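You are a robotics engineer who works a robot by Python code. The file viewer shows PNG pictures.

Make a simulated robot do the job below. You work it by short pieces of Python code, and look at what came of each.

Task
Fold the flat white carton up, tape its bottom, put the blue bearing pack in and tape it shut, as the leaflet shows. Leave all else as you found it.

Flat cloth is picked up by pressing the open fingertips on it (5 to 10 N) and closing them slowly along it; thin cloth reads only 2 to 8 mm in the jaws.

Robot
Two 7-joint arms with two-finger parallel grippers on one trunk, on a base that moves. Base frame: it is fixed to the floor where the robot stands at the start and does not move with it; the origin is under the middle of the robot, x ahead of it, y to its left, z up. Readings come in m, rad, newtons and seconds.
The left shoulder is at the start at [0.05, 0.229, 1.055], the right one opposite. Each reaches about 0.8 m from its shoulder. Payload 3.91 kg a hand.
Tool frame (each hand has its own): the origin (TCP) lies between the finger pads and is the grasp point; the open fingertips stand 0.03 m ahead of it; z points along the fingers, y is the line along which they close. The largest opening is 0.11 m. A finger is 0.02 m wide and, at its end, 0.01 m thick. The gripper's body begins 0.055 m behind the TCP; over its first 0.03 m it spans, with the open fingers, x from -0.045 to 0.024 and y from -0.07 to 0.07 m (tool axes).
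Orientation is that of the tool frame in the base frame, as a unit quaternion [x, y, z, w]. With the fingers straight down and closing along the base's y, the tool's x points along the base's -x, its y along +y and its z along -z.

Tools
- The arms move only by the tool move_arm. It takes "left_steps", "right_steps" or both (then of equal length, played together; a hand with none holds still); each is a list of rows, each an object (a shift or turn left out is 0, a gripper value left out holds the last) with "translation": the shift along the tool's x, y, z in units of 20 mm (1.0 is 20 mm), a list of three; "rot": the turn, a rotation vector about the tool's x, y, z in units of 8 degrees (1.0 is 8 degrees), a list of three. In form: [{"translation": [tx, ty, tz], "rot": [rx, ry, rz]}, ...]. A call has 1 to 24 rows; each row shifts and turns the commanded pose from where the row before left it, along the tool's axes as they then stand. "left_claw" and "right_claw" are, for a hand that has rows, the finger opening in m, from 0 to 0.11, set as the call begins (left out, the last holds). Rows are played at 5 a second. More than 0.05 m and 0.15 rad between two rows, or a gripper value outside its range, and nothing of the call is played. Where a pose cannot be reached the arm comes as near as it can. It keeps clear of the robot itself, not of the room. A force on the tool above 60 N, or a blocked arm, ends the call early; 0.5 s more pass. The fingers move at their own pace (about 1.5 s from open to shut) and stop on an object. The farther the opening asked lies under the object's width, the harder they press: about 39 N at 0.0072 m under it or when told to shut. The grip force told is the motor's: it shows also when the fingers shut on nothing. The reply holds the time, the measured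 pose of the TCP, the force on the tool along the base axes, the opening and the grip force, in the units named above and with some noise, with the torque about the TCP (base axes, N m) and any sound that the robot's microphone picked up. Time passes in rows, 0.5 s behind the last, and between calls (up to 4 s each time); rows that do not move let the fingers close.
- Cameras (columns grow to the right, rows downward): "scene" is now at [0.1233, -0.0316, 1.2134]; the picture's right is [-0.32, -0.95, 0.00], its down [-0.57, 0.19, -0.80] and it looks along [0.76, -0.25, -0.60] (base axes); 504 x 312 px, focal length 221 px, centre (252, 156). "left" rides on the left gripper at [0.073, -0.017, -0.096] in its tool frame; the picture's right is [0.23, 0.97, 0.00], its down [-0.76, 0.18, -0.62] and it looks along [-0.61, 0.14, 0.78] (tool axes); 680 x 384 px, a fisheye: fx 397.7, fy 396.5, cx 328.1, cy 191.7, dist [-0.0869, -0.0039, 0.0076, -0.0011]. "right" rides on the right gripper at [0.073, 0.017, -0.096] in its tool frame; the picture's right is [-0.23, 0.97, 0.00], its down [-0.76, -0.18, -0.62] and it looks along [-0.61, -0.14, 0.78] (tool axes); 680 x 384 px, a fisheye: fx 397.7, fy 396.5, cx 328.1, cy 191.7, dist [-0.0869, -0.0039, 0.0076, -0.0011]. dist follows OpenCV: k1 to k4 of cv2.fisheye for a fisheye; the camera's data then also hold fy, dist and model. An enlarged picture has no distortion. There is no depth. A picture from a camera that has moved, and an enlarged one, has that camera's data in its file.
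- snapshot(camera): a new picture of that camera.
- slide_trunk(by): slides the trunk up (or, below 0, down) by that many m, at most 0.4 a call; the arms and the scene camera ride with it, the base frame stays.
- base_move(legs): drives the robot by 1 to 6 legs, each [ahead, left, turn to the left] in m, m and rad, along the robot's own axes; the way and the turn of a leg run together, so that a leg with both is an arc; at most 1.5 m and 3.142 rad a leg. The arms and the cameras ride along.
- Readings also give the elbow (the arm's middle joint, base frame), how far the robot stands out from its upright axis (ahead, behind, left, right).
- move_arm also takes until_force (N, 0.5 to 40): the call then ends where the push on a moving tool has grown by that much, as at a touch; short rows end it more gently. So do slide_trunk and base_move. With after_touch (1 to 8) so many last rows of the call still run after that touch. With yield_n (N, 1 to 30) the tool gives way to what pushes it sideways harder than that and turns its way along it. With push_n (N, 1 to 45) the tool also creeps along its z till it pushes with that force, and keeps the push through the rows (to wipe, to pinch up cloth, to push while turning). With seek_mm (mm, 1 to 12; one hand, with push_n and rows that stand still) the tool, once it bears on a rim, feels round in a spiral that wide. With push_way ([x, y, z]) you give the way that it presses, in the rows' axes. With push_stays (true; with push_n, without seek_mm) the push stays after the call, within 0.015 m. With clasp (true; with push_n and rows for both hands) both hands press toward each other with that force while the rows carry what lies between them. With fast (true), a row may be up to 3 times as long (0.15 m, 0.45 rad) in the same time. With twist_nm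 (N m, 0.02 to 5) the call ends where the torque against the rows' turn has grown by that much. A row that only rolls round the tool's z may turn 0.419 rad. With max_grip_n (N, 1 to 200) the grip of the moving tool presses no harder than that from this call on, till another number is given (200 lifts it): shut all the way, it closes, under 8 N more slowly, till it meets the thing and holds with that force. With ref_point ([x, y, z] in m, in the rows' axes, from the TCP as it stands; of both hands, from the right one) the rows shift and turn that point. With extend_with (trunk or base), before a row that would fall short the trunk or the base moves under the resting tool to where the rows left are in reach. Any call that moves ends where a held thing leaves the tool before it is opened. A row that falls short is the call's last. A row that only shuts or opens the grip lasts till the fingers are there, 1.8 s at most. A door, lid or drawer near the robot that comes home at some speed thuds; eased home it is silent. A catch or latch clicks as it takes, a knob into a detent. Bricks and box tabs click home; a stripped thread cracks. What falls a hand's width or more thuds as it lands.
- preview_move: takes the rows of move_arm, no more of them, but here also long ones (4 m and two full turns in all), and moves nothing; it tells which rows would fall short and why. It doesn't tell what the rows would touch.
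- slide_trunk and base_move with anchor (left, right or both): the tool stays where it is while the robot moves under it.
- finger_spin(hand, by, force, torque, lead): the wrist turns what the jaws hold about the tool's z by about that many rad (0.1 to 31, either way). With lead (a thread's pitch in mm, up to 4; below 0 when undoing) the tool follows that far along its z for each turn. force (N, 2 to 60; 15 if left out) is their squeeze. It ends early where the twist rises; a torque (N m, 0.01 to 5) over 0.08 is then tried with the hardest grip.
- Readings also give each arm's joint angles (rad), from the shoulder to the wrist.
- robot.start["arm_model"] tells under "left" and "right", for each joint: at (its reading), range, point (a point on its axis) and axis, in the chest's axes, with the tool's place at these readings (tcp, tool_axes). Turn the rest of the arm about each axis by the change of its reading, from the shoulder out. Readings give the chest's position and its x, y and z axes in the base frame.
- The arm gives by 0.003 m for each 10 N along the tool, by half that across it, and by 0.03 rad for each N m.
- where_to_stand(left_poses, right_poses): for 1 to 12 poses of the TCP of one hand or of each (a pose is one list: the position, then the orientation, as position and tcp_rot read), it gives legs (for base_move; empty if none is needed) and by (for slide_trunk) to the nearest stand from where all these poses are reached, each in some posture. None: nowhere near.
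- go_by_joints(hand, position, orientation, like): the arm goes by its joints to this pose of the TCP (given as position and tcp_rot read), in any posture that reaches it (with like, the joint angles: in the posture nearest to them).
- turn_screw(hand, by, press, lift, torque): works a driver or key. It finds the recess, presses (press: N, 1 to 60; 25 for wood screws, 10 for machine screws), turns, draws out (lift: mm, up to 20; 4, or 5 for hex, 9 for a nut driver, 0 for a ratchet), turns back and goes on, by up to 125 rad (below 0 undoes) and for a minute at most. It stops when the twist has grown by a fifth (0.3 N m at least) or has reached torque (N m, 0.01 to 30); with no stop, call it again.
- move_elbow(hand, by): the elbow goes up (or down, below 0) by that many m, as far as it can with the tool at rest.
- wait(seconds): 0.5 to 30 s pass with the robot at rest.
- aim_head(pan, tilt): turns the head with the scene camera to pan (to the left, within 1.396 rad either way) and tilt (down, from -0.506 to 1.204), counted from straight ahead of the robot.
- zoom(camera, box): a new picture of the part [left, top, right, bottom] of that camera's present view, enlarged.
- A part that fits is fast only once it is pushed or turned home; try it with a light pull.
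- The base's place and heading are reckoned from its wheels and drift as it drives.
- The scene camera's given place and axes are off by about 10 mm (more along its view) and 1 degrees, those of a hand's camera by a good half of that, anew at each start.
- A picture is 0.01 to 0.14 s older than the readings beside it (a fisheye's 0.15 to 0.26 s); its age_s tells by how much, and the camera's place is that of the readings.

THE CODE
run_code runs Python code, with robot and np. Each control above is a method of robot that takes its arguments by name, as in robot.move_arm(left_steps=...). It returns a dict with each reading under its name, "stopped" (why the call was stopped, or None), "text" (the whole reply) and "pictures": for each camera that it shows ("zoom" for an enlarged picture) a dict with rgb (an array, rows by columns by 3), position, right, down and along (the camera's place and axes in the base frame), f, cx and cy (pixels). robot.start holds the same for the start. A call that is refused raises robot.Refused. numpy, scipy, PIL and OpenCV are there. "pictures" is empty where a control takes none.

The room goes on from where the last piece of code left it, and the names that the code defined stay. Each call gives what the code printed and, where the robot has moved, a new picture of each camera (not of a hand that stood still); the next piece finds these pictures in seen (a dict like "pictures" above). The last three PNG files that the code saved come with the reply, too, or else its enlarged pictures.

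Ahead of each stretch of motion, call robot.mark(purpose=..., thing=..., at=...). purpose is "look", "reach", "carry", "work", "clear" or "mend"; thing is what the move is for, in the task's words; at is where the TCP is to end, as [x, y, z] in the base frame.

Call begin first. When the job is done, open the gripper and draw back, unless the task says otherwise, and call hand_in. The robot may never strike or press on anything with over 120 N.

Request:
begin()

```text
The code runs in /workdir/runs/start0.
time: 0.0
left_position: [0.4415, 0.0329, 0.9912]
left_tcp_rot: [0.001, 1.0, -0.001, 0.0]
left_ft_force: [-0.2, 0.0, 0.5]
left_torque: [-0.01, -0.02, 0.01]
left_opening: 0.1101
left_grip_force: 0.2
left_joint angles: [1.609, 0.288, -1.215, 1.59, -1.524, 1.936, -1.824]
left_elbow: [0.3521, 0.3015, 1.073]
right_position: [0.3613, -0.3157, 0.9546]
right_tcp_rot: [0.0, 1.0, 0.001, 0.0]
right_ft_force: [-0.2, -0.4, 0.8]
right_torque: [0.01, 0.01, 0.0]
right_opening: 0.11
right_grip_force: 0.1
right_joint angles: [-0.328, 2.142, 0.387, 2.11, -1.096, 1.307, -2.463]
right_elbow: [0.1242, -0.4864, 1.2134]
trunk travel left (down, up): [-0.275, 0.228]
robot x, y, heading: [-0.0015, 0.0031, -0.009]
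stands out: [0.486, 0.295, 0.364, 0.56]
chest position: [0.0001, 0.0006, 1.0539]
chest axes: [[1.0, 0.0, 0.0], [0.0, 1.0, 0.0], [0.0, 0.0, 1.0]]
head pan, tilt: [-0.325, 0.642]
at 0 s; pictures: scene, right, left
```

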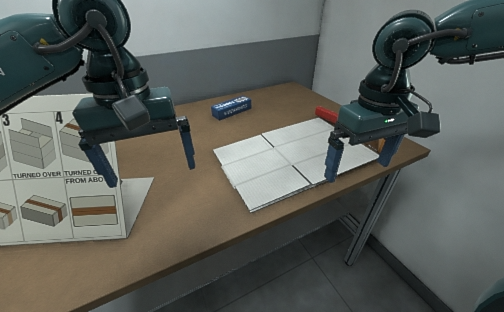

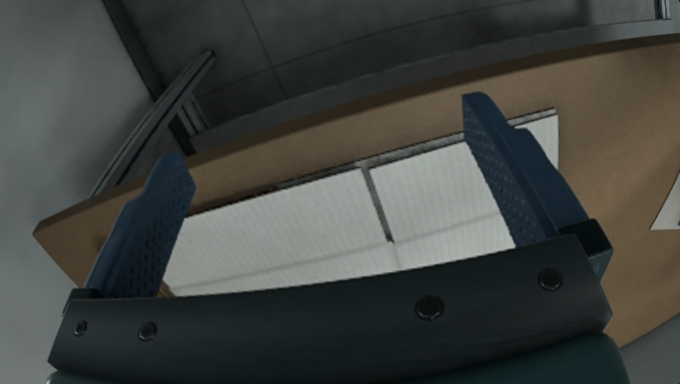

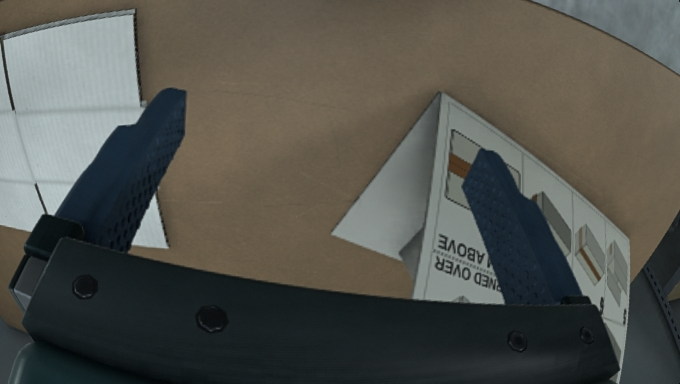

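```python
from PIL import Image
import json
print(robot.start.keys())
print(json.dumps(robot.start['arm_model'], default=lambda o:o.tolist()))
for k,v in robot.start['pictures'].items():
    print(k,{a:(b if a!='rgb' else b.shape) for a,b in v.items()})
r=robot.zoom(camera='scene',box=[0,80,170,260])
r=robot.zoom(camera='scene',box=[190,80,440,230])
```

```text
dict_keys(['stopped', 'text', 'time', 'left_position', 'left_tcp_rot', 'left_ft_force', 'left_torque', 'left_opening', 'left_grip_force', 'left_joint angles', 'left_elbow', 'right_position', 'right_tcp_rot', 'right_ft_force', 'right_torque', 'right_opening', 'right_grip_force', 'right_joint angles', 'right_elbow', 'trunk travel left (down, up)', 'robot x, y, heading', 'stands out', 'chest position', 'chest axes', 'head pan, tilt', 'pictures', 'arm_model'])
{"left": {"at": [1.60902, 0.28728, -1.21545, 1.59069, -1.52332, 1.93505, -1.82369], "range": [[-1.15192, 2.96706], [-0.40143, 2.56563], [-2.56563, 2.56563], [0.03491, 2.51327], [-2.86234, 2.86234], [-2.00713, 2.00713], [-3.00197, 3.00197]], "point": [[0.05, 0.1646, 0.0], [0.05, 0.229, 0.0], [0.1391, 0.2553, 0.0034], [0.3521, 0.2988, 0.0185], [0.3938, 0.2173, 0.0537], [0.4413, 0.0328, 0.1265], [0.4413, 0.0327, 0.0715]], "axis": [[0.0, -1.0, 0.0], [-0.0382, 0.0, 0.9993], [-0.9583, -0.2833, -0.0366], [0.1343, -0.3337, -0.9331], [-0.233, 0.9046, -0.357], [0.9685, 0.2492, -0.0006], [0.0004, 0.0009, 1.0]], "slides": [false, false, false, false, false, false, false], "tcp": [0.4412, 0.0326, -0.0635], "tool_axes": [[-1.0, 0.0011, 0.0004], [0.0011, 1.0, -0.0009], [-0.0004, -0.0009, -1.0]]}, "right": {"at": [-0.3276, 2.14204, 0.38746, 2.1094, -1.09589, 1.30778, -2.46283], "range": [[-1.15192, 2.96706], [-0.40143, 2.56563], [-2.56563, 2.56563], [0.03491, 2.51327], [-2.86234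, 2.86234], [-2.00713, 2.00713], [-3.00197, 3.00197]], "point": [[0.05, -0.1646, 0.0], [0.05, -0.229, 0.0], [0.0662, -0.3072, 0.0476], [0.1235, -0.4857, 0.1588], [0.2086, -0.4398, 0.1426], [0.3619, -0.316, 0.0896], [0.3618, -0.316, 0.0346]], "axis": [[0.0, -1.0, 0.0], [-0.9468, 0.0, 0.3217], [0.1739, -0.8413, 0.5119], [-0.1072, 0.5005, 0.859], [0.7511, 0.6069, -0.2598], [-0.6283, 0.7779, 0.0006], [-0.0003, 0.0005, -1.0]], "slides": [false, false, false, false, false, false, false], "tcp": [0.3618, -0.3159, -0.1004], "tool_axes": [[-1.0, -0.0006, 0.0003], [-0.0006, 1.0, 0.0005], [-0.0003, 0.0005, -1.0]]}}
scene {'position': array([ 0.1233, -0.0316,  1.2134]), 'right': array([-0.3183, -0.948 ,  0.    ]), 'down': array([-0.5679,  0.1906, -0.8007]), 'along': array([ 0.7591, -0.2548, -0.599 ]), 'f': 220.6, 'cx': 252.0, 'cy': 156.0, 'age_s': 0.047, 'rgb': (312, 504, 3)}
right {'position': array([ 0.29  , -0.2995,  1.0515]), 'right': array([ 2.269e-01,  9.739e-01, -1.000e-04]), 'down': array([ 0.7623, -0.1776,  0.6225]), 'along': array([ 0.6062, -0.1413, -0.7826]), 'f': 397.7, 'cx': 328.1, 'cy': 191.7, 'fy': 396.5, 'dist': array([-0.0869, -0.0039,  0.0076, -0.0011]), 'model': 'fisheye', 'age_s': 0.201, 'rgb': (384, 680, 3)}
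left {'position': array([0.367 , 0.0166, 1.0876]), 'right': array([-2.267e-01,  9.740e-01, -9.000e-04]), 'down': array([0.7614, 0.1779, 0.6233]), 'along': array([ 0.6073,  0.1406, -0.7819]), 'f': 397.7, 'cx': 328.1, 'cy': 191.7, 'fy': 396.5, 'dist': array([-0.0869, -0.0039,  0.0076, -0.0011]), 'model': 'fisheye', 'age_s': 0.196, 'rgb': (384, 680, 3)}
at 0 s; pictures: 002_zoom.png, 003_zoom.png
```

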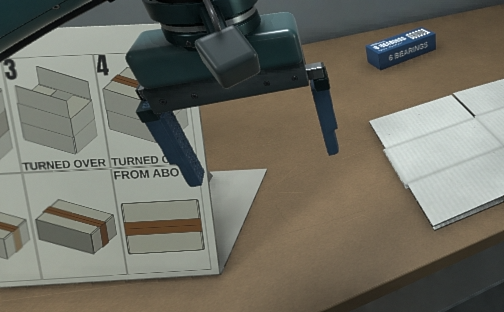

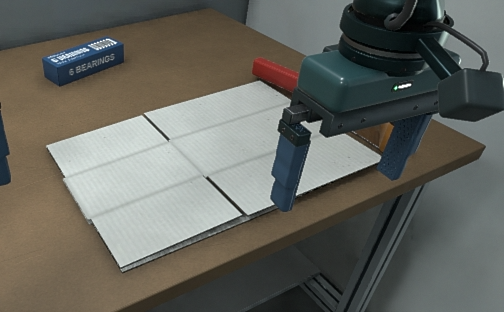

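```python
robot.mark(purpose='look',thing='leaflet',at=[0.4415,0.0329,0.9912])
r=robot.aim_head(pan=0.35,tilt=0.6)
print(r['text'])
```

```text
time: 1.4
left_position: [0.4415, 0.0329, 0.9912]
left_tcp_rot: [0.001, 1.0, -0.001, 0.0]
left_ft_force: [-0.7, 0.4, -0.4]
left_torque: [0.0, 0.01, -0.01]
left_opening: 0.1101
left_grip_force: 0.0
left_joint angles: [1.609, 0.288, -1.215, 1.59, -1.524, 1.936, -1.824]
left_elbow: [0.3521, 0.3015, 1.073]
right_position: [0.3613, -0.3157, 0.9546]
right_tcp_rot: [0.0, 1.0, 0.001, 0.0]
right_ft_force: [-0.1, 0.4, 0.5]
right_torque: [-0.01, 0.0, 0.03]
right_opening: 0.11
right_grip_force: 0.0
right_joint angles: [-0.328, 2.142, 0.387, 2.11, -1.096, 1.307, -2.463]
right_elbow: [0.1242, -0.4864, 1.2134]
trunk travel left (down, up): [-0.275, 0.228]
robot x, y, heading: [-0.0015, 0.0031, -0.009]
stands out: [0.486, 0.295, 0.364, 0.56]
chest position: [0.0001, 0.0006, 1.0539]
chest axes: [[1.0, 0.0, 0.0], [0.0, 1.0, 0.0], [0.0, 0.0, 1.0]]
head pan, tilt: [0.351, 0.6]
at 1 s; pictures: scene
```

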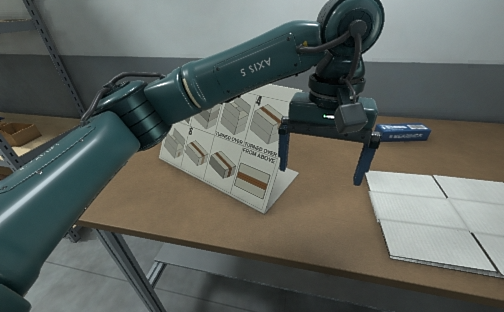

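```python
r=robot.zoom(camera='scene',box=[150,80,310,220])
r=robot.zoom(camera='scene',box=[155,115,235,190])
r=robot.zoom(camera='left',box=[410,90,660,384])
```

```text
at 1 s; pictures: 006_zoom.png, 007_zoom.png, 008_zoom.png
```

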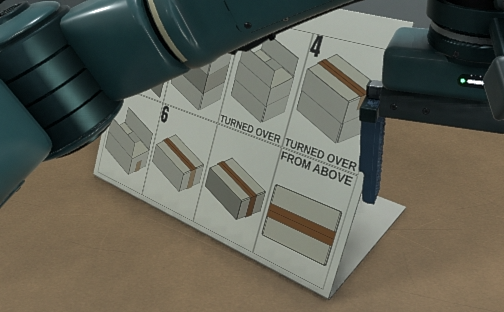

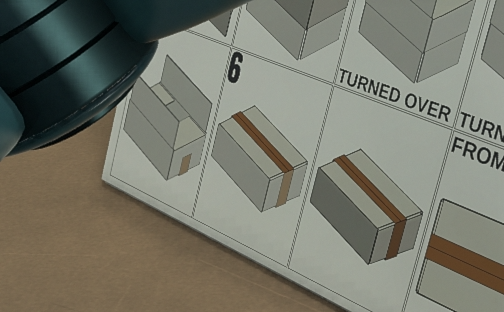

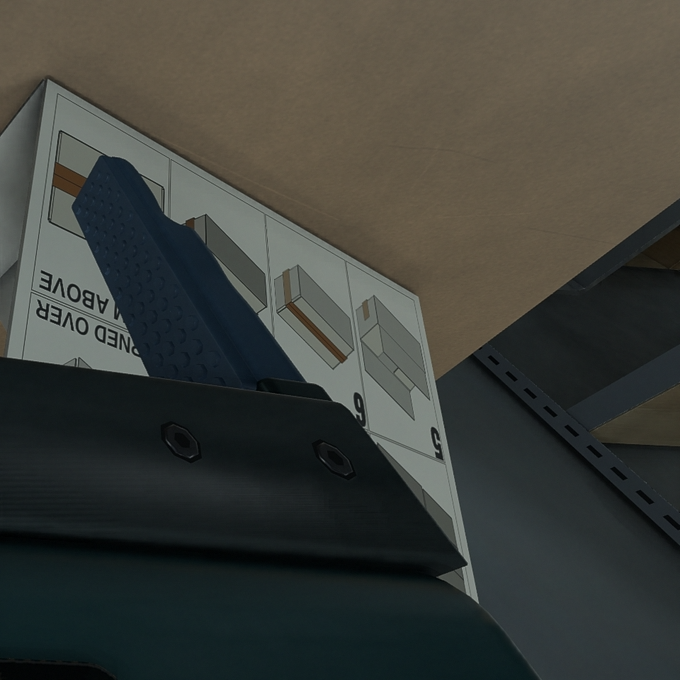

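```python
robot.mark(purpose='look',thing='leaflet',at=[0.4415,0.0329,0.9912])
try:
    r=robot.move_elbow(hand='left',by=-0.12)
    print(r['text'])
except Exception as e: print(e)
```

```text
time: 2.2
left_position: [0.4415, 0.0329, 0.9913]
left_tcp_rot: [0.0, 1.0, -0.001, 0.0]
left_ft_force: [0.7, 0.0, 0.1]
left_torque: [0.03, -0.01, 0.02]
left_opening: 0.1101
left_grip_force: 0.0
left_joint angles: [1.543, 0.26, -1.127, 1.592, -1.592, 2.005, -1.822]
left_elbow: [0.352, 0.2924, 1.0557]
left hand out of reach, approached as far as the arm can: row 1
right_position: [0.3613, -0.3157, 0.9546]
right_tcp_rot: [0.0, 1.0, 0.002, 0.0]
right_ft_force: [-0.5, -0.3, 0.2]
right_torque: [0.04, -0.01, 0.0]
right_opening: 0.11
right_grip_force: 0.0
right_joint angles: [-0.328, 2.142, 0.387, 2.11, -1.096, 1.307, -2.463]
right_elbow: [0.1222, -0.4824, 1.2122]
trunk travel left (down, up): [-0.275, 0.228]
robot x, y, heading: [-0.0015, 0.0031, -0.009]
stands out: [0.486, 0.295, 0.358, 0.561]
chest position: [0.0001, 0.0006, 1.0541]
chest axes: [[1.0, 0.0, 0.0], [0.0, 1.0, 0.0], [0.0, 0.0, 1.0]]
head pan, tilt: [0.351, 0.6]
at 2 s; pictures: scene
```

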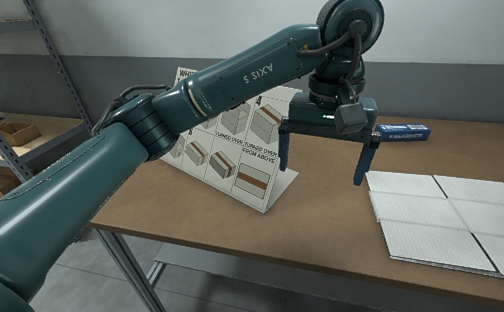

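```python
import cv2
from scipy.spatial.transform import Rotation as Rot
np.set_printoptions(precision=4,suppress=True,linewidth=150)
def ray(c,u,v):
    x=(u-c['cx'])/c['f']; y=(v-c['cy'])/c.get('fy',c['f'])
    if c.get('model')=='fisheye':
        td=np.hypot(x,y); k=c['dist']; t=td
        for _ in range(20):
            f=t*(1+k[0]*t**2+k[1]*t**4+k[2]*t**6+k[3]*t**8)-td
            df=1+3*k[0]*t**2+5*k[1]*t**4+7*k[2]*t**6+9*k[3]*t**8
            t-=f/df
        s=np.sin(t)/max(td,1e-9); d=np.array([x*s,y*s,np.cos(t)])
    else: d=np.array([x,y,1.0])
    w=d[0]*np.array(c['right'])+d[1]*np.array(c['down'])+d[2]*np.array(c['along'])
    return np.array(c['position']),w/np.linalg.norm(w)
def proj(c,p):
    q=np.array(p)-c['position']; X,Y,Z=q@c['right'],q@c['down'],q@c['along']
    if c.get('model')=='fisheye':
        rr=np.hypot(X,Y); t=np.arctan2(rr,Z); k=c['dist']
        td=t*(1+k[0]*t**2+k[1]*t**4+k[2]*t**6+k[3]*t**8)
        return np.array([c['cx']+c['f']*td*X/rr,c['cy']+c['fy']*td*Y/rr])
    return np.array([c['cx']+c['f']*X/Z,c['cy']+c.get('fy',c['f'])*Y/Z])
def onz(c,u,v,z):
    o,d=ray(c,u,v); return o+d*(z-o[2])/d[2]
def onplane(c,u,v,p0,n):
    o,d=ray(c,u,v); n=np.array(n); return o+d*((np.array(p0)-o)@n)/(d@n)
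def tri(*obs):
    A=np.zeros((3,3));b=np.zeros(3);rs=[ray(*o) for o in obs]
    for o,d in rs:
        M=np.eye(3)-np.outer(d,d);A+=M;b+=M@o
    p=np.linalg.solve(A,b)
    return p,[round(float(np.linalg.norm(np.cross(p-o,d))),4) for o,d in rs]
S=robot.start['pictures']
print(tri((S['scene'],250,211),(S['left'],135,11),(S['right'],557,111)))
print(tri((S['scene'],214,150),(S['left'],168,247)))
print(tri((S['scene'],127,238),(S['left'],441,92)))
print(tri((S['scene'],153,178),(S['left'],331,234)))
print(tri((S['scene'],430,150),(S['right'],33,234)))
print(tri((S['scene'],311,185),(S['right'],364,166)))
```

```text
(array([ 0.4531, -0.1351,  0.7848]), [0.0037, 0.0049, 0.0013])
(array([ 0.7383, -0.1015,  0.7813]), [0.0039, 0.0039])
(array([0.4747, 0.1401, 0.7814]), [0.0014, 0.0014])
(array([0.6612, 0.0885, 0.7815]), [0.0005, 0.0005])
(array([ 0.3844, -0.5353,  0.9194]), [0.0098, 0.0098])
(array([ 0.4668, -0.3114,  0.8048]), [0.0032, 0.0032])
at 2 s; pictures: none, as the robot has not moved
```

```python
def projN(c,P):
    q=P-c['position']; X,Y,Z=q@c['right'],q@c['down'],q@c['along']
    if c.get('model')=='fisheye':
        rr=np.hypot(X,Y)+1e-12; t=np.arctan2(rr,Z); k=c['dist']
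        td=t*(1+k[0]*t**2+k[1]*t**4+k[2]*t**6+k[3]*t**8)
        u,v=c['cx']+c['f']*td*X/rr,c['cy']+c['fy']*td*Y/rr
        u=np.where(t>1.4,-1e3,u)
        return u,v
    Z=np.where(Z<0.01,0.0001,Z)
    return c['cx']+c['f']*X/Z,c['cy']+c.get('fy',c['f'])*Y/Z
def plan(c,z,x0,x1,y0,y1,s=1000,grid=0.1,name=None):
    xs=np.arange(x1,x0,-1/s); ys=np.arange(y1,y0,-1/s)
    X,Y=np.meshgrid(xs,ys,indexing='ij'); P=np.stack([X,Y,np.full_like(X,z)],-1)
    u,v=projN(c,P)
    im=cv2.remap(c['rgb'],u.astype(np.float32),v.astype(np.float32),cv2.INTER_CUBIC)
    if grid:
        for x in np.arange(np.ceil(x0/grid)*grid,x1,grid):
            i=int(round((x1-x)*s)); cv2.line(im,(0,i),(im.shape[1],i),(0,255,255),1); cv2.putText(im,'%.2f'%x,(0,i-2),0,0.4,(255,255,0),1)
        for y in np.arange(np.ceil(y0/grid)*grid,y1,grid):
            j=int(round((y1-y)*s)); cv2.line(im,(j,0),(j,im.shape[0]),(0,255,255),1); cv2.putText(im,'%.2f'%y,(j+2,12),0,0.4,(255,255,0),1)
    if name: Image.fromarray(im).save(name)
    return im
sL=robot.snapshot(camera='scene')['pictures']['scene']
robot.mark(purpose='look',thing='tape dispenser',at=[0.3613,-0.3157,0.9546])
r=robot.aim_head(pan=-0.6,tilt=0.6)
sR=robot.snapshot(camera='scene')['pictures']['scene']
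plan(sL,0.78,0.2,1.3,-0.4,0.9,s=700,name='pl.png')
plan(sR,0.78,0.2,1.3,-1.0,0.3,s=700,name='pr.png');
```

```text
at 4 s; pictures: scene, pl.png, pr.png
```

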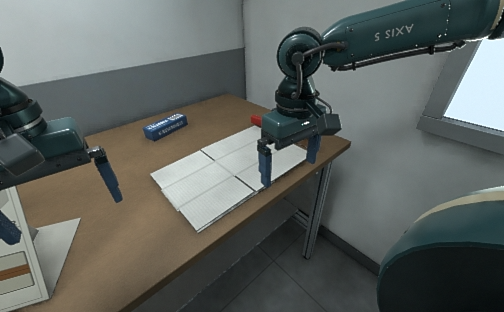

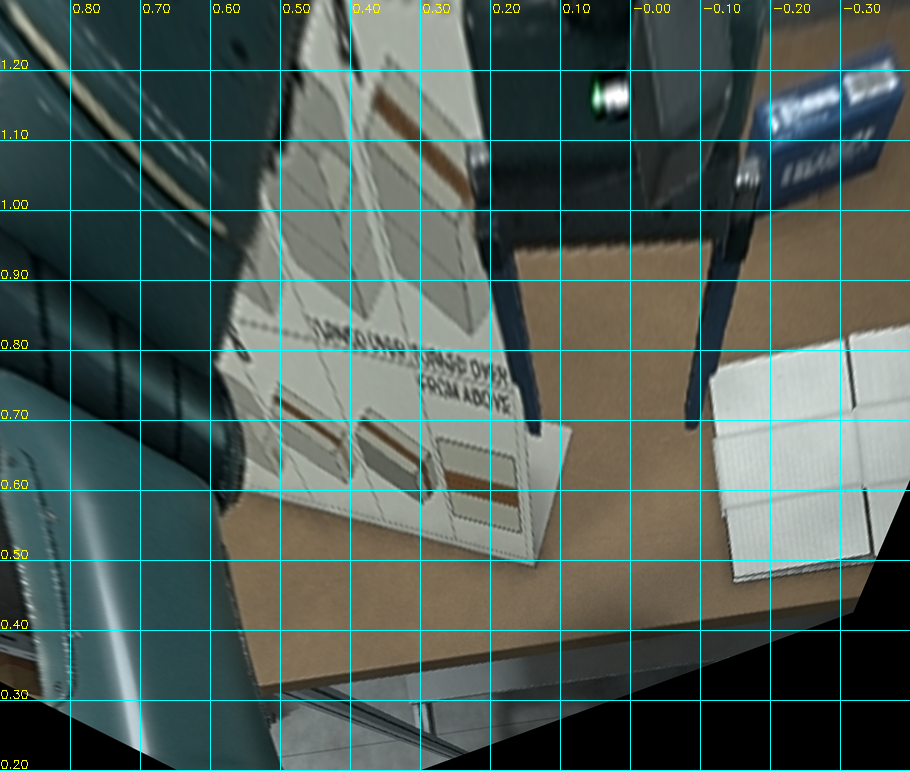

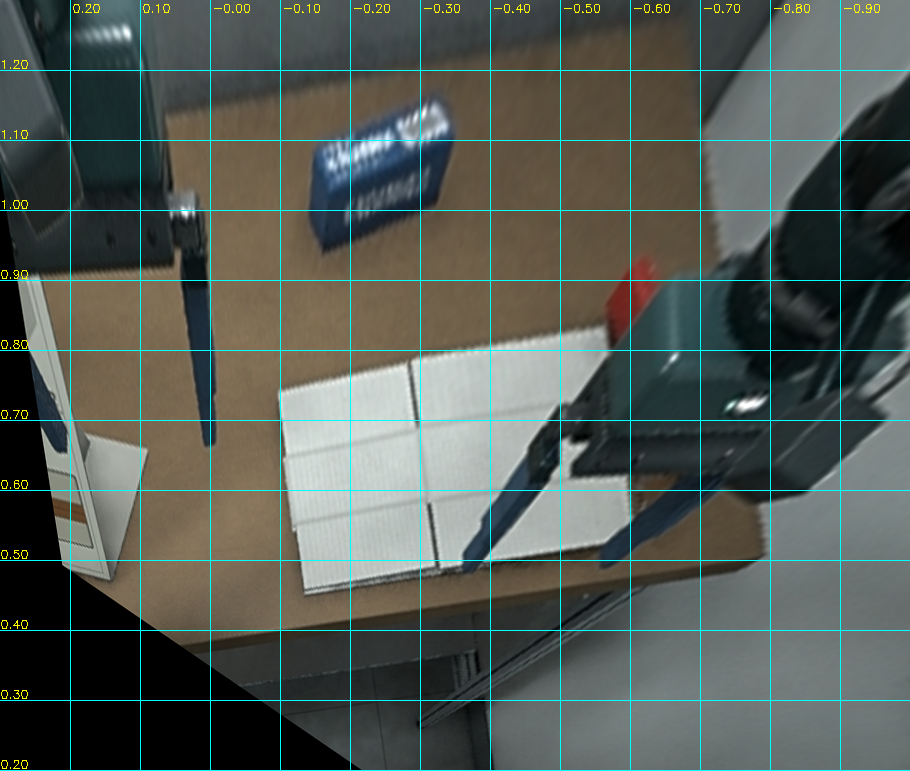

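```python
from scipy.spatial.transform import Slerp
ST={}
def upd(r):
    for k,v in r.items():
        if k not in('pictures','text'): ST[k]=v
    return r
upd(r if 'left_position' in r else robot.start)
def pose(h):
    return np.array(ST[h+'_position'],float),Rot.from_quat(ST[h+'_tcp_rot'])
def show(r,hands=('left','right')):
    print('t',r.get('time'),'stopped:',r.get('stopped'))
    for h in hands:
        if h+'_position' in r:
            R=Rot.from_quat(r[h+'_tcp_rot']).as_matrix()
            print(h,np.array(r[h+'_position']),'z',R[:,2].round(3),'y',R[:,1].round(3),'F',r[h+'_ft_force'],'T',r[h+'_torque'],'open',r[h+'_opening'],'grip',r[h+'_grip_force'])
            print('    q',r[h+'_joint angles'],'elbow',r[h+'_elbow'])
    known=('time:','left_','right_','trunk travel','robot x','stands out','chest ','head pan')
    for l in r['text'].split('\n'):
        if not l.startswith(known): print('  >>',l)
def TR(z,y):
    z=np.array(z,float);z/=np.linalg.norm(z);y=np.array(y,float);y=y-z*(y@z);y/=np.linalg.norm(y)
    return Rot.from_matrix(np.stack([np.cross(y,z),y,z],1))
def interp(p0,R0,p1,R1,n):
    rv=(R0.inv()*R1).as_rotvec()
    return [(p0+(np.array(p1)-p0)*k/n,R0*Rot.from_rotvec(rv*k/n)) for k in range(1,n+1)]
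def nrows(p0,R0,p1,R1,dp=0.04,dr=0.14):
    return max(1,int(np.ceil(np.linalg.norm(np.array(p1)-p0)/dp-1e-6)),int(np.ceil((R0.inv()*R1).magnitude()/dr-1e-6)))
def torows(p0,R0,path):
    rows=[]
    for p,R in path:
        rows.append({'translation':(R0.inv().apply(p-p0)/0.02).tolist(),'rot':((R0.inv()*R).as_rotvec()/np.radians(8)).tolist()})
        p0,R0=p,R
    return rows
def build(L=None,R=None,dp=0.04,dr=0.14,start=None):
    W={h:w for h,w in(('left',L),('right',R)) if w is not None}
    n=len(next(iter(W.values())))
    cur={h:(start[h] if start and h in start else pose(h)) for h in W}; st=dict(cur); P={h:[] for h in W}
    for i in range(n):
        tg={h:(np.array(W[h][i][0],float) if W[h][i][0] is not None else cur[h][0],W[h][i][1] if W[h][i][1] is not None else cur[h][1]) for h in W}
        k=max(nrows(*cur[h],*tg[h],dp,dr) for h in W)
        for h in W: P[h]+=interp(*cur[h],*tg[h],k); cur[h]=tg[h]
    return {h:torows(*st[h],P[h]) for h in W}
ZR={'translation':[0,0,0],'rot':[0,0,0]}
def go(L=None,R=None,dp=0.04,dr=0.14,hold=0,lc=None,rc=None,start=None,quiet=False,**kw):
    rows=build(L,R,dp,dr,start)
    for h in rows: rows[h]+= [ZR]*hold
    n=len(next(iter(rows.values()))); nch=int(np.ceil(n/24)); sz=int(np.ceil(n/nch))
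    for i in range(0,n,sz):
        a={h+'_steps':rows[h][i:i+sz] for h in rows}
        if lc is not None and i==0: a['left_claw']=lc
        if rc is not None and i==0: a['right_claw']=rc
        r=upd(robot.move_arm(**a,**kw))
        if r['stopped'] or 'out of reach' in r['text']: break
    if not quiet: show(r,tuple(rows))
    return r
def prev(L=None,R=None,start=None,dp=0.3,dr=0.5):
    rows=build(L,R,dp,dr,start)
    r=robot.preview_move(**{h+'_steps':rows[h] for h in rows})
    print(r['text']); return r
DOWN=TR([0,0,-1],[0,1,0])
upd(robot.wait(seconds=0.5)) if 'left_position' not in ST else None
prev(L=[([0.27,0.42,0.95],DOWN)],R=[([0.24,-0.46,0.95],DOWN)]);
```

```text
every row is in reach
at 4 s; pictures: scene
```

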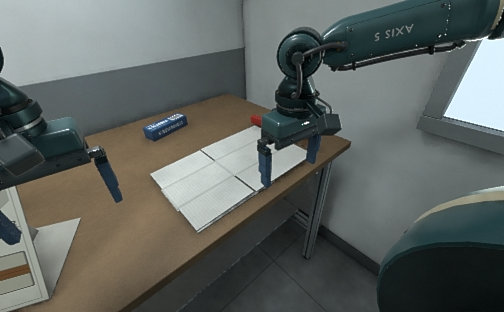

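```python
robot.mark(purpose='look',thing='leaflet and tape dispenser',at=[0.27,0.42,0.95])
go(L=[([0.27,0.42,0.95],DOWN)],R=[([0.24,-0.46,0.95],DOWN)])
sR=robot.snapshot(camera='scene')['pictures']['scene']
zR=robot.zoom(camera='scene',box=[230,95,350,175])['pictures']['zoom']
zR2=robot.zoom(camera='scene',box=[130,95,350,240])['pictures']['zoom']
```

```text
t 6.5 stopped: None
left [0.2695 0.421  0.9512] z [-0.    -0.002 -1.   ] y [ 0.002  1.    -0.002] F [-0.4, 1.2, -0.1] T [0.03, 0.0, 0.01] open 0.1101 grip 0.0
    q [1.682, 1.775, -1.333, 2.231, -1.368, 1.855, -2.662] elbow [0.0056, 0.5372, 1.0537]
right [ 0.2415 -0.4604  0.9504] z [ 0.     0.004 -1.   ] y [0.    1.    0.004] F [-0.4, 0.4, -0.7] T [-0.02, 0.02, 0.03] open 0.11 grip 0.0
    q [0.798, 2.168, -0.777, 2.203, -1.175, 1.422, -2.971] elbow [-0.0547, -0.4964, 1.1758]
  >> left joints allow a turn about the tool's z of: [0.349, -5.585]
  >> right joints allow a turn about the tool's z of: [6.283, 0.0]
at 6 s; pictures: scene, right, left, 019_zoom.png, 020_zoom.png
```

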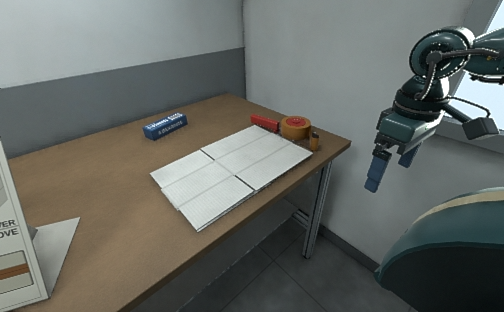

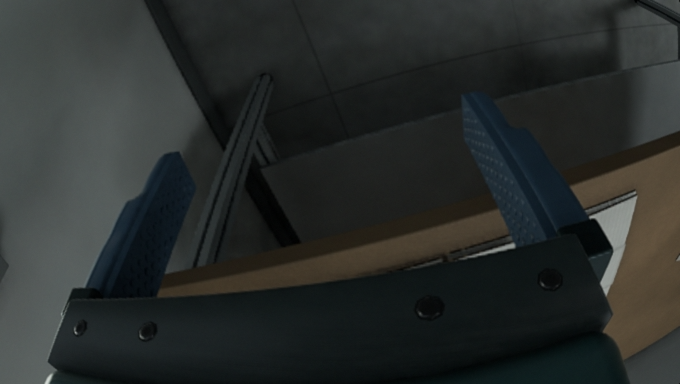

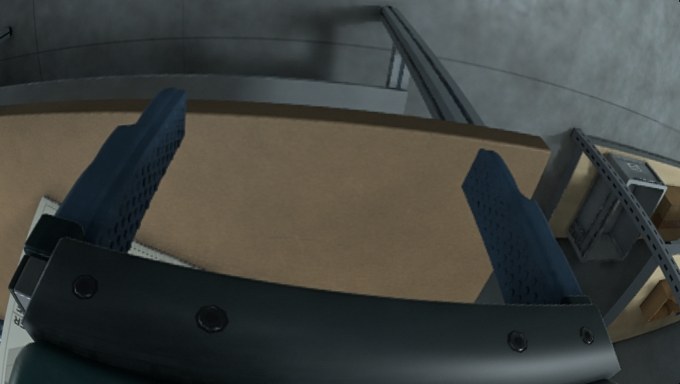

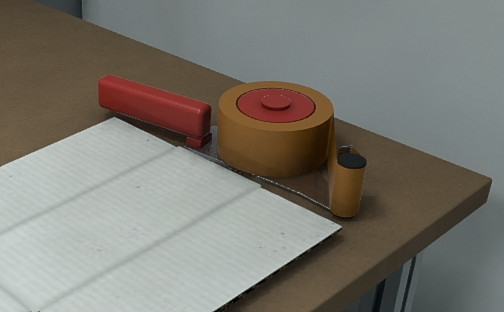

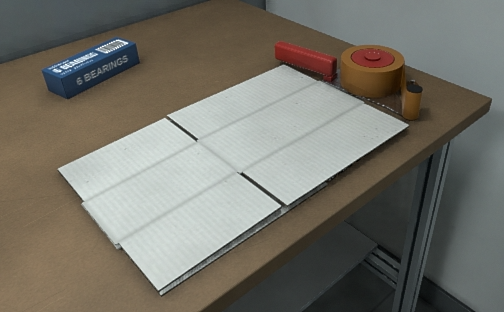

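```python
zG=robot.zoom(camera='scene',box=[246,105,330,157])['pictures']['zoom']
Image.fromarray(zG['rgb']).resize((1008,624),Image.LANCZOS).save('g.png')
zP=robot.zoom(camera='scene',box=[125,100,209,152])['pictures']['zoom']
robot.mark(purpose='look',thing='leaflet',at=[0.27,0.42,0.95])
r=robot.aim_head(pan=0.55,tilt=0.5)
sL=robot.snapshot(camera='scene')['pictures']['scene']
zL=robot.zoom(camera='scene',box=[190,85,350,240])['pictures']['zoom']
Image.fromarray(zL['rgb']).resize((1008,624),Image.LANCZOS).save('l.png')
```

```text
at 8 s; pictures: scene, g.png, l.png
```

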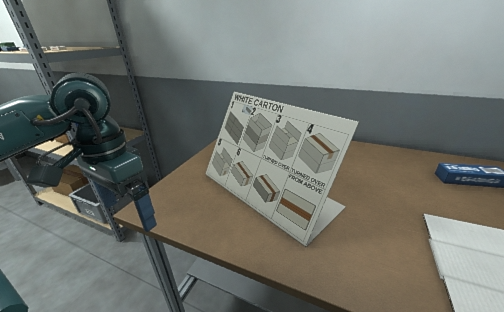

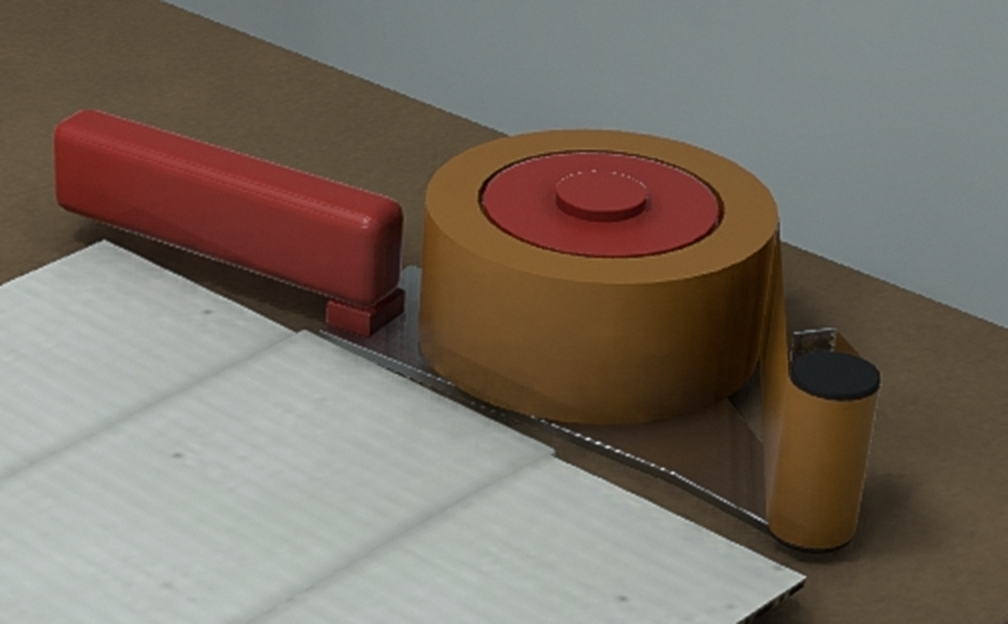

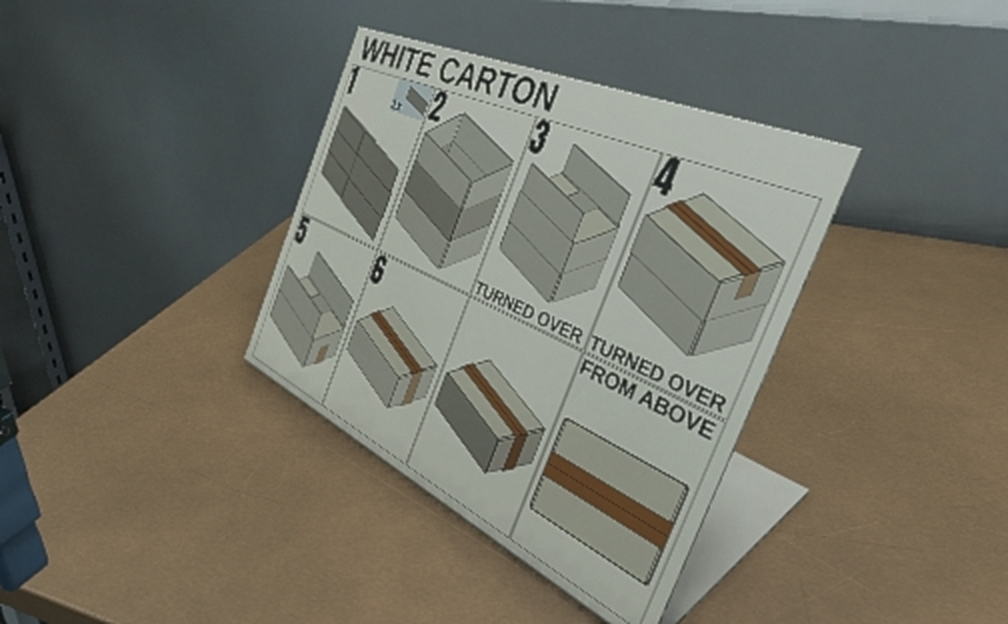

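```python
def mosaic(cam,box,n=(2,2),scale=6):
    base=robot.snapshot(camera=cam)['pictures'][cam]
    l,t,r_,b=box; W=int((r_-l)*scale);H=int((b-t)*scale)
    U,V=np.meshgrid(l+(np.arange(W)+.5)/scale,t+(np.arange(H)+.5)/scale)
    D=((U-base['cx'])/base['f'])[...,None]*base['right']+((V-base['cy'])/base['f'])[...,None]*base['down']+base['along']
    out=np.zeros((H,W,3),np.uint8)
    for i in range(n[0]):
        for j in range(n[1]):
            bx=[l+(r_-l)*i/n[0]-2,t+(b-t)*j/n[1]-2,l+(r_-l)*(i+1)/n[0]+2,t+(b-t)*(j+1)/n[1]+2]
            z=robot.zoom(camera=cam,box=[float(max(0,x)) for x in bx])['pictures']['zoom']
            u,v=projN(z,z['position']+D)
            im=cv2.remap(z['rgb'],(u-.5).astype(np.float32),(v-.5).astype(np.float32),cv2.INTER_CUBIC)
            m=(u>1)&(u<z['rgb'].shape[1]-1)&(v>1)&(v<z['rgb'].shape[0]-1)
            out[m]=im[m]
    c=dict(base); c.update(rgb=out,f=base['f']*scale,cx=(base['cx']-l)*scale,cy=(base['cy']-t)*scale)
    return c
m=mosaic('scene',[195,85,365,250],n=(3,4),scale=7)
src=np.float32([[234.5,92],[358.5,121],[306,245],[205.5,174]]); src=(src-[195,85])*7
Hh=cv2.getPerspectiveTransform(src.astype(np.float32),np.float32([[20,20],[1420,20],[1420,960],[20,960]]))
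Image.fromarray(cv2.warpPerspective(m['rgb'],Hh,(1440,980),flags=cv2.INTER_CUBIC)).save('leaf.png')
```

```text
at 8 s; pictures: leaf.png
```

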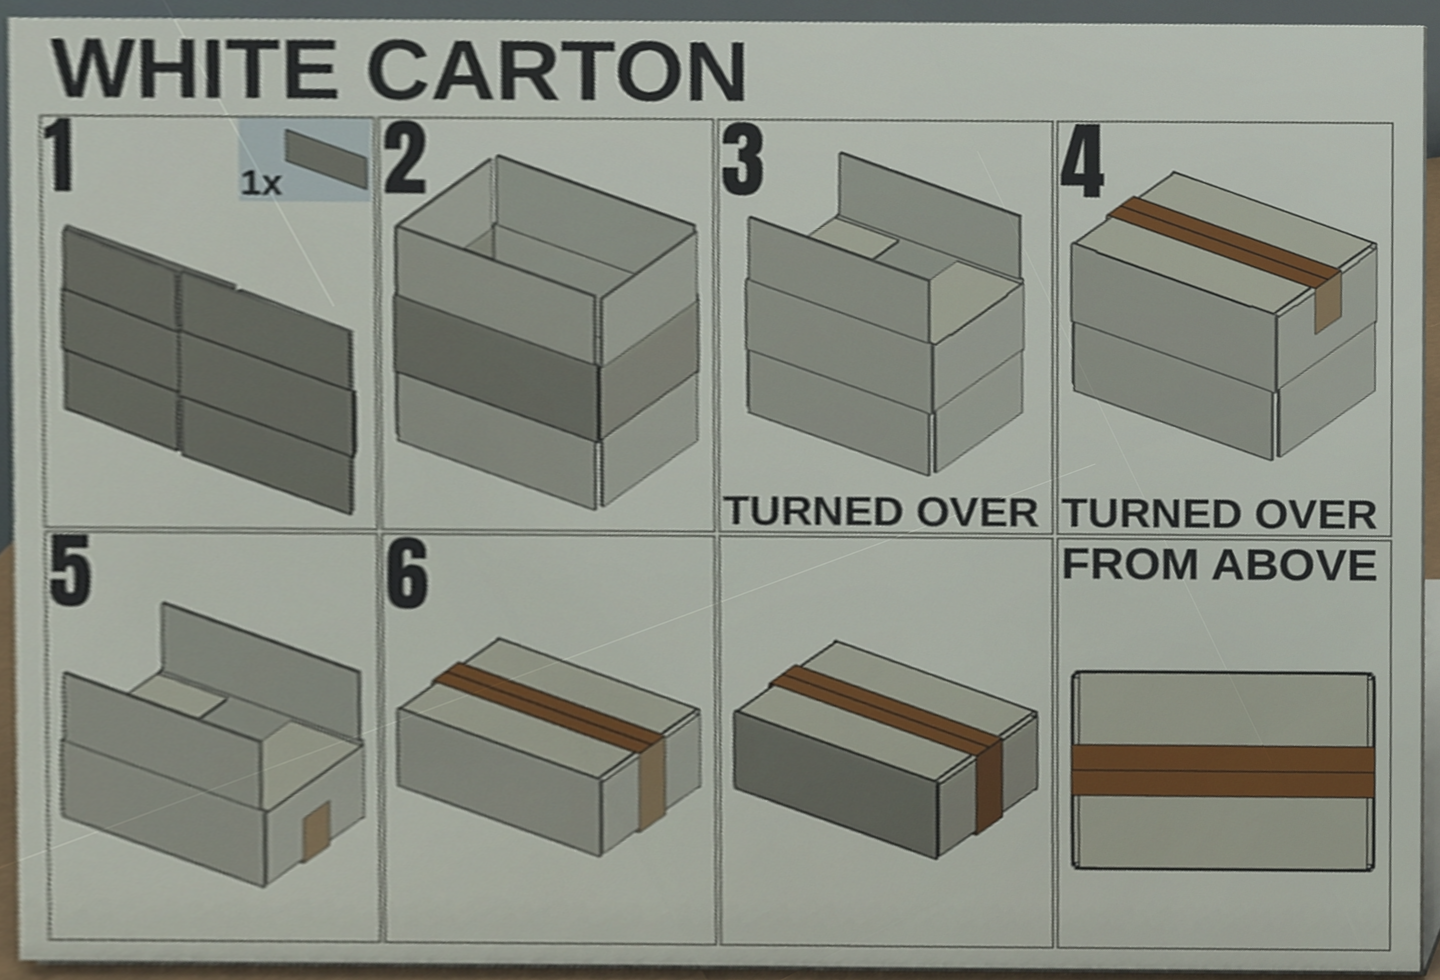

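```python
robot.mark(purpose='look',thing='white carton',at=[0.27,0.42,0.95])
r=robot.aim_head(pan=-0.6,tilt=0.6)
mC=mosaic('scene',[140,100,360,240],n=(3,3),scale=6)
Image.fromarray(mC['rgb']).save('mc.png')
plan(mC,0.785,0.4,1.15,-0.82,-0.05,s=1400,grid=0.05,name='pc.png')
sR=robot.snapshot(camera='scene')['pictures']['scene']
Image.fromarray(sR['rgb']).resize((1512,936),Image.LANCZOS).save('s.png')
```

```text
at 10 s; pictures: scene, mc.png, pc.png, s.png
```

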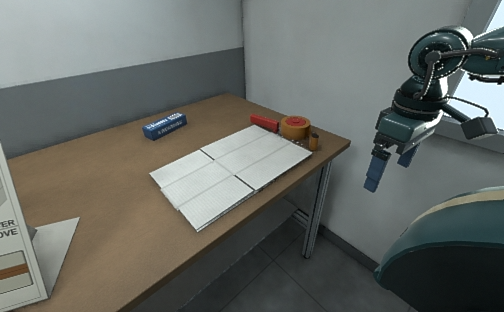

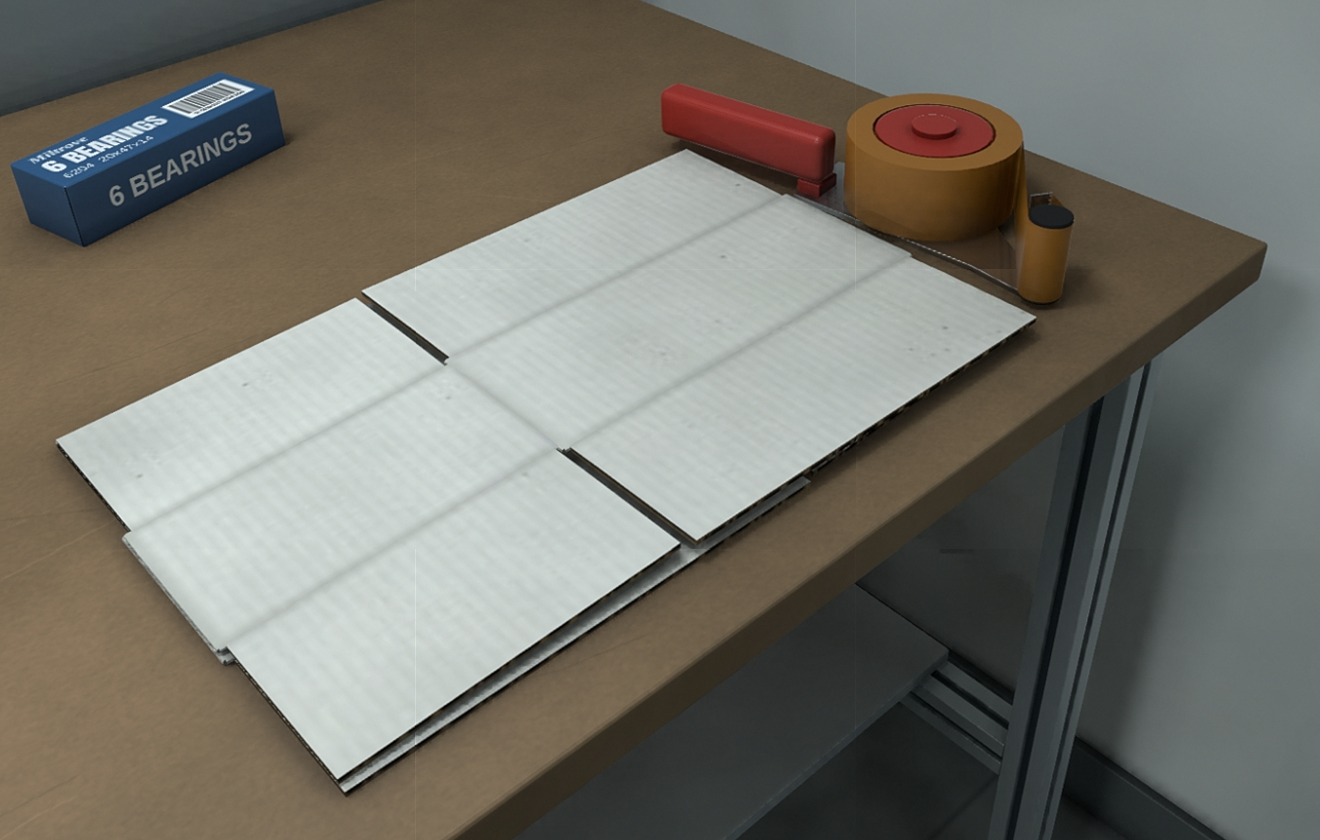

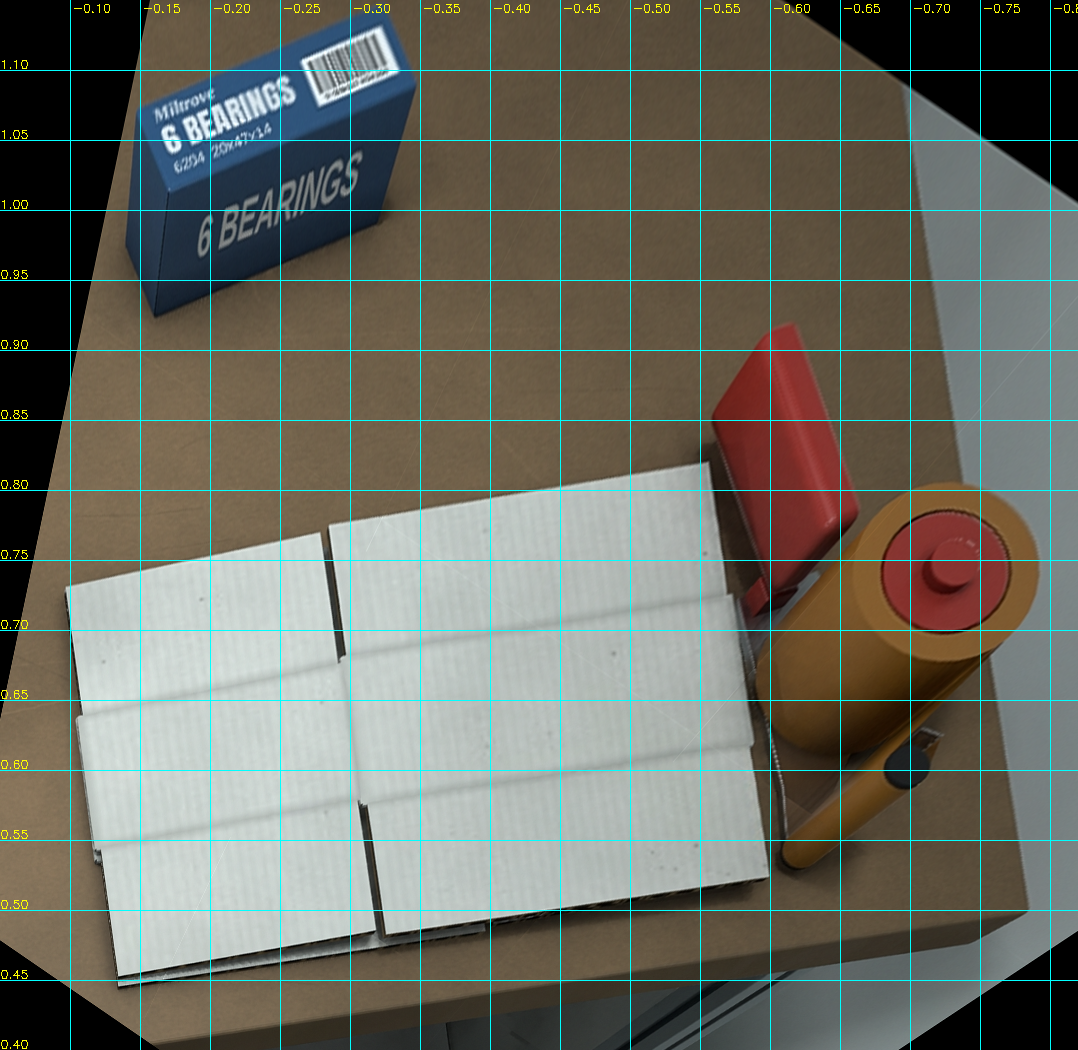

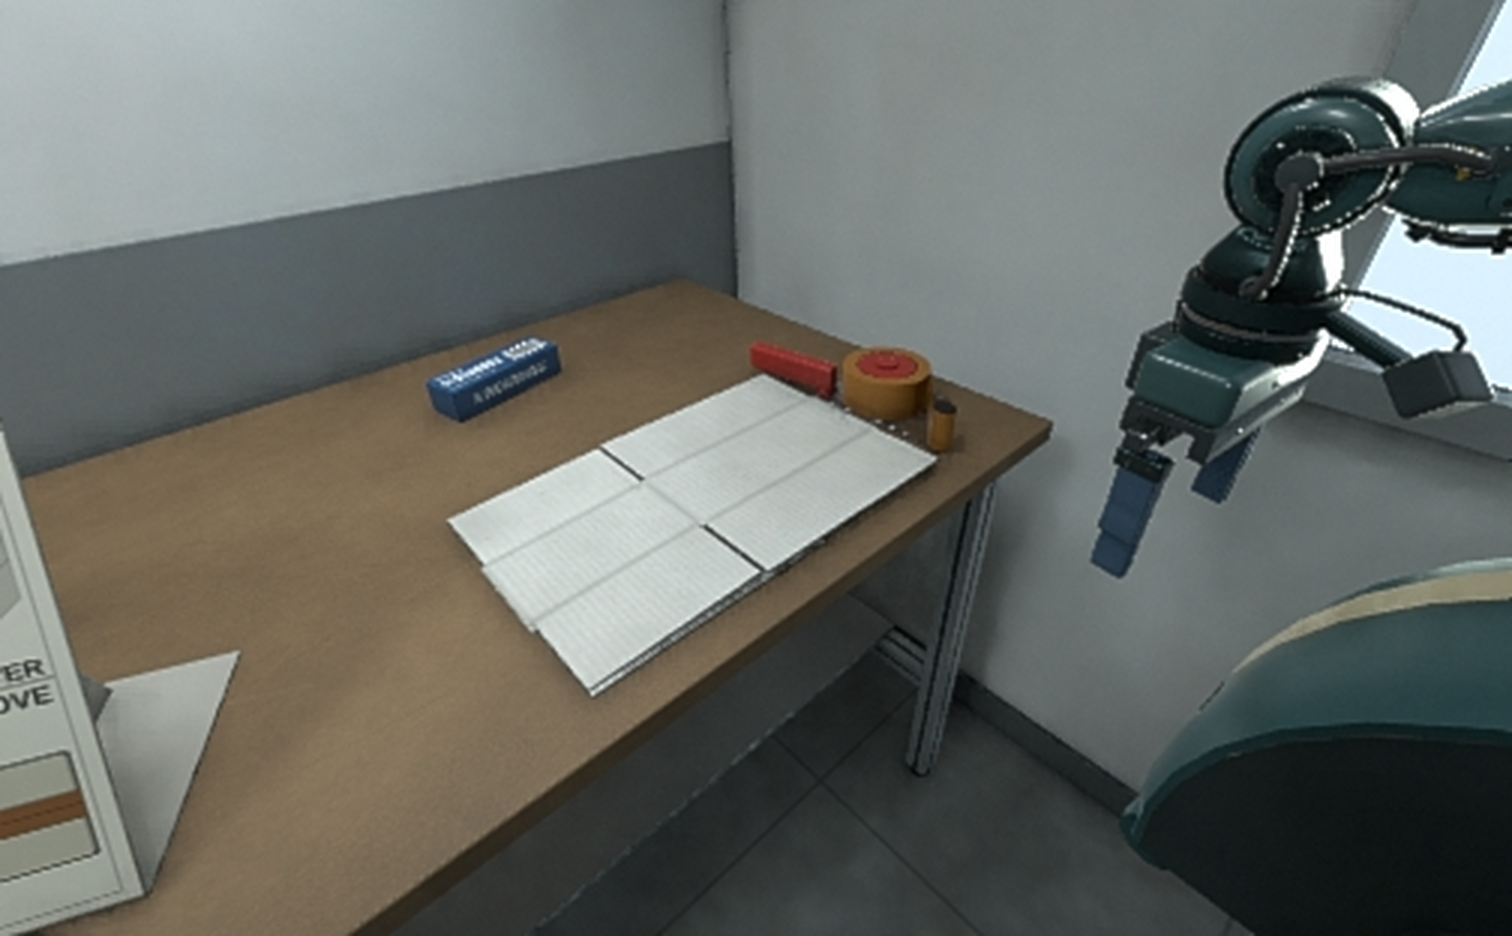

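```python
for n,(u,v,z) in dict(wall1=(955,700,0),wall2=(1135,825,0),leg=(918,775,0),tabNR=(1051,423,.78),tabFR=(677,279,.78),tabN=(352,934,.78),tabF=(25,478,.78)).items():
    print(n,onz(sR,u/3,v/3,z))
for n,(u,v,z) in dict(NL=(340,779,.787),FL=(57,441,.787),FR=(687,150,.797),NR=(1036,319,.797),nl_b=(345,793,.783),slotN=(680,544,.797),slotF=(357,299,.797),cN=(563,450,.797),cF=(446,362,.797),AN=(220,652,.787),AF=(124,537,.787),CN=(912,256,.797),CF=(783,194,.797)).items():
    print(n,onz(mC,u,v,z))
z1=robot.zoom(camera='scene',box=[190,185,274,237])
z1=robot.zoom(camera='scene',box=[245,145,329,197])
z1=robot.zoom(camera='right',box=[360,170,660,290])
```

```text
wall1 [ 0.6034 -0.9129  0.    ]
wall2 [ 0.2367 -0.9778  0.    ]
leg [ 0.5279 -0.7231  0.    ]
tabNR [ 0.5037 -0.7873  0.78  ]
tabFR [ 1.2706 -0.6623  0.78  ]
tabN [0.3767 0.0424 0.78  ]
tabF [1.0885 0.2801 0.78  ]
NL [ 0.4507 -0.1348  0.787 ]
FL [ 0.7263 -0.0967  0.787 ]
FR [ 0.7982 -0.5411  0.797 ]
NR [ 0.511  -0.5821  0.797 ]
nl_b [ 0.4467 -0.1346  0.783 ]
slotN [ 0.4746 -0.3104  0.797 ]
slotF [ 0.7493 -0.2724  0.797 ]
cN [ 0.5625 -0.3008  0.797 ]
cF [ 0.6631 -0.2867  0.797 ]
AN [ 0.5397 -0.1182  0.787 ]
AF [ 0.6345 -0.1047  0.787 ]
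CN [ 0.6023 -0.5719  0.797 ]
CF [ 0.7093 -0.5563  0.797 ]
at 10 s; pictures: 054_zoom.png, 055_zoom.png, 056_zoom.png
```

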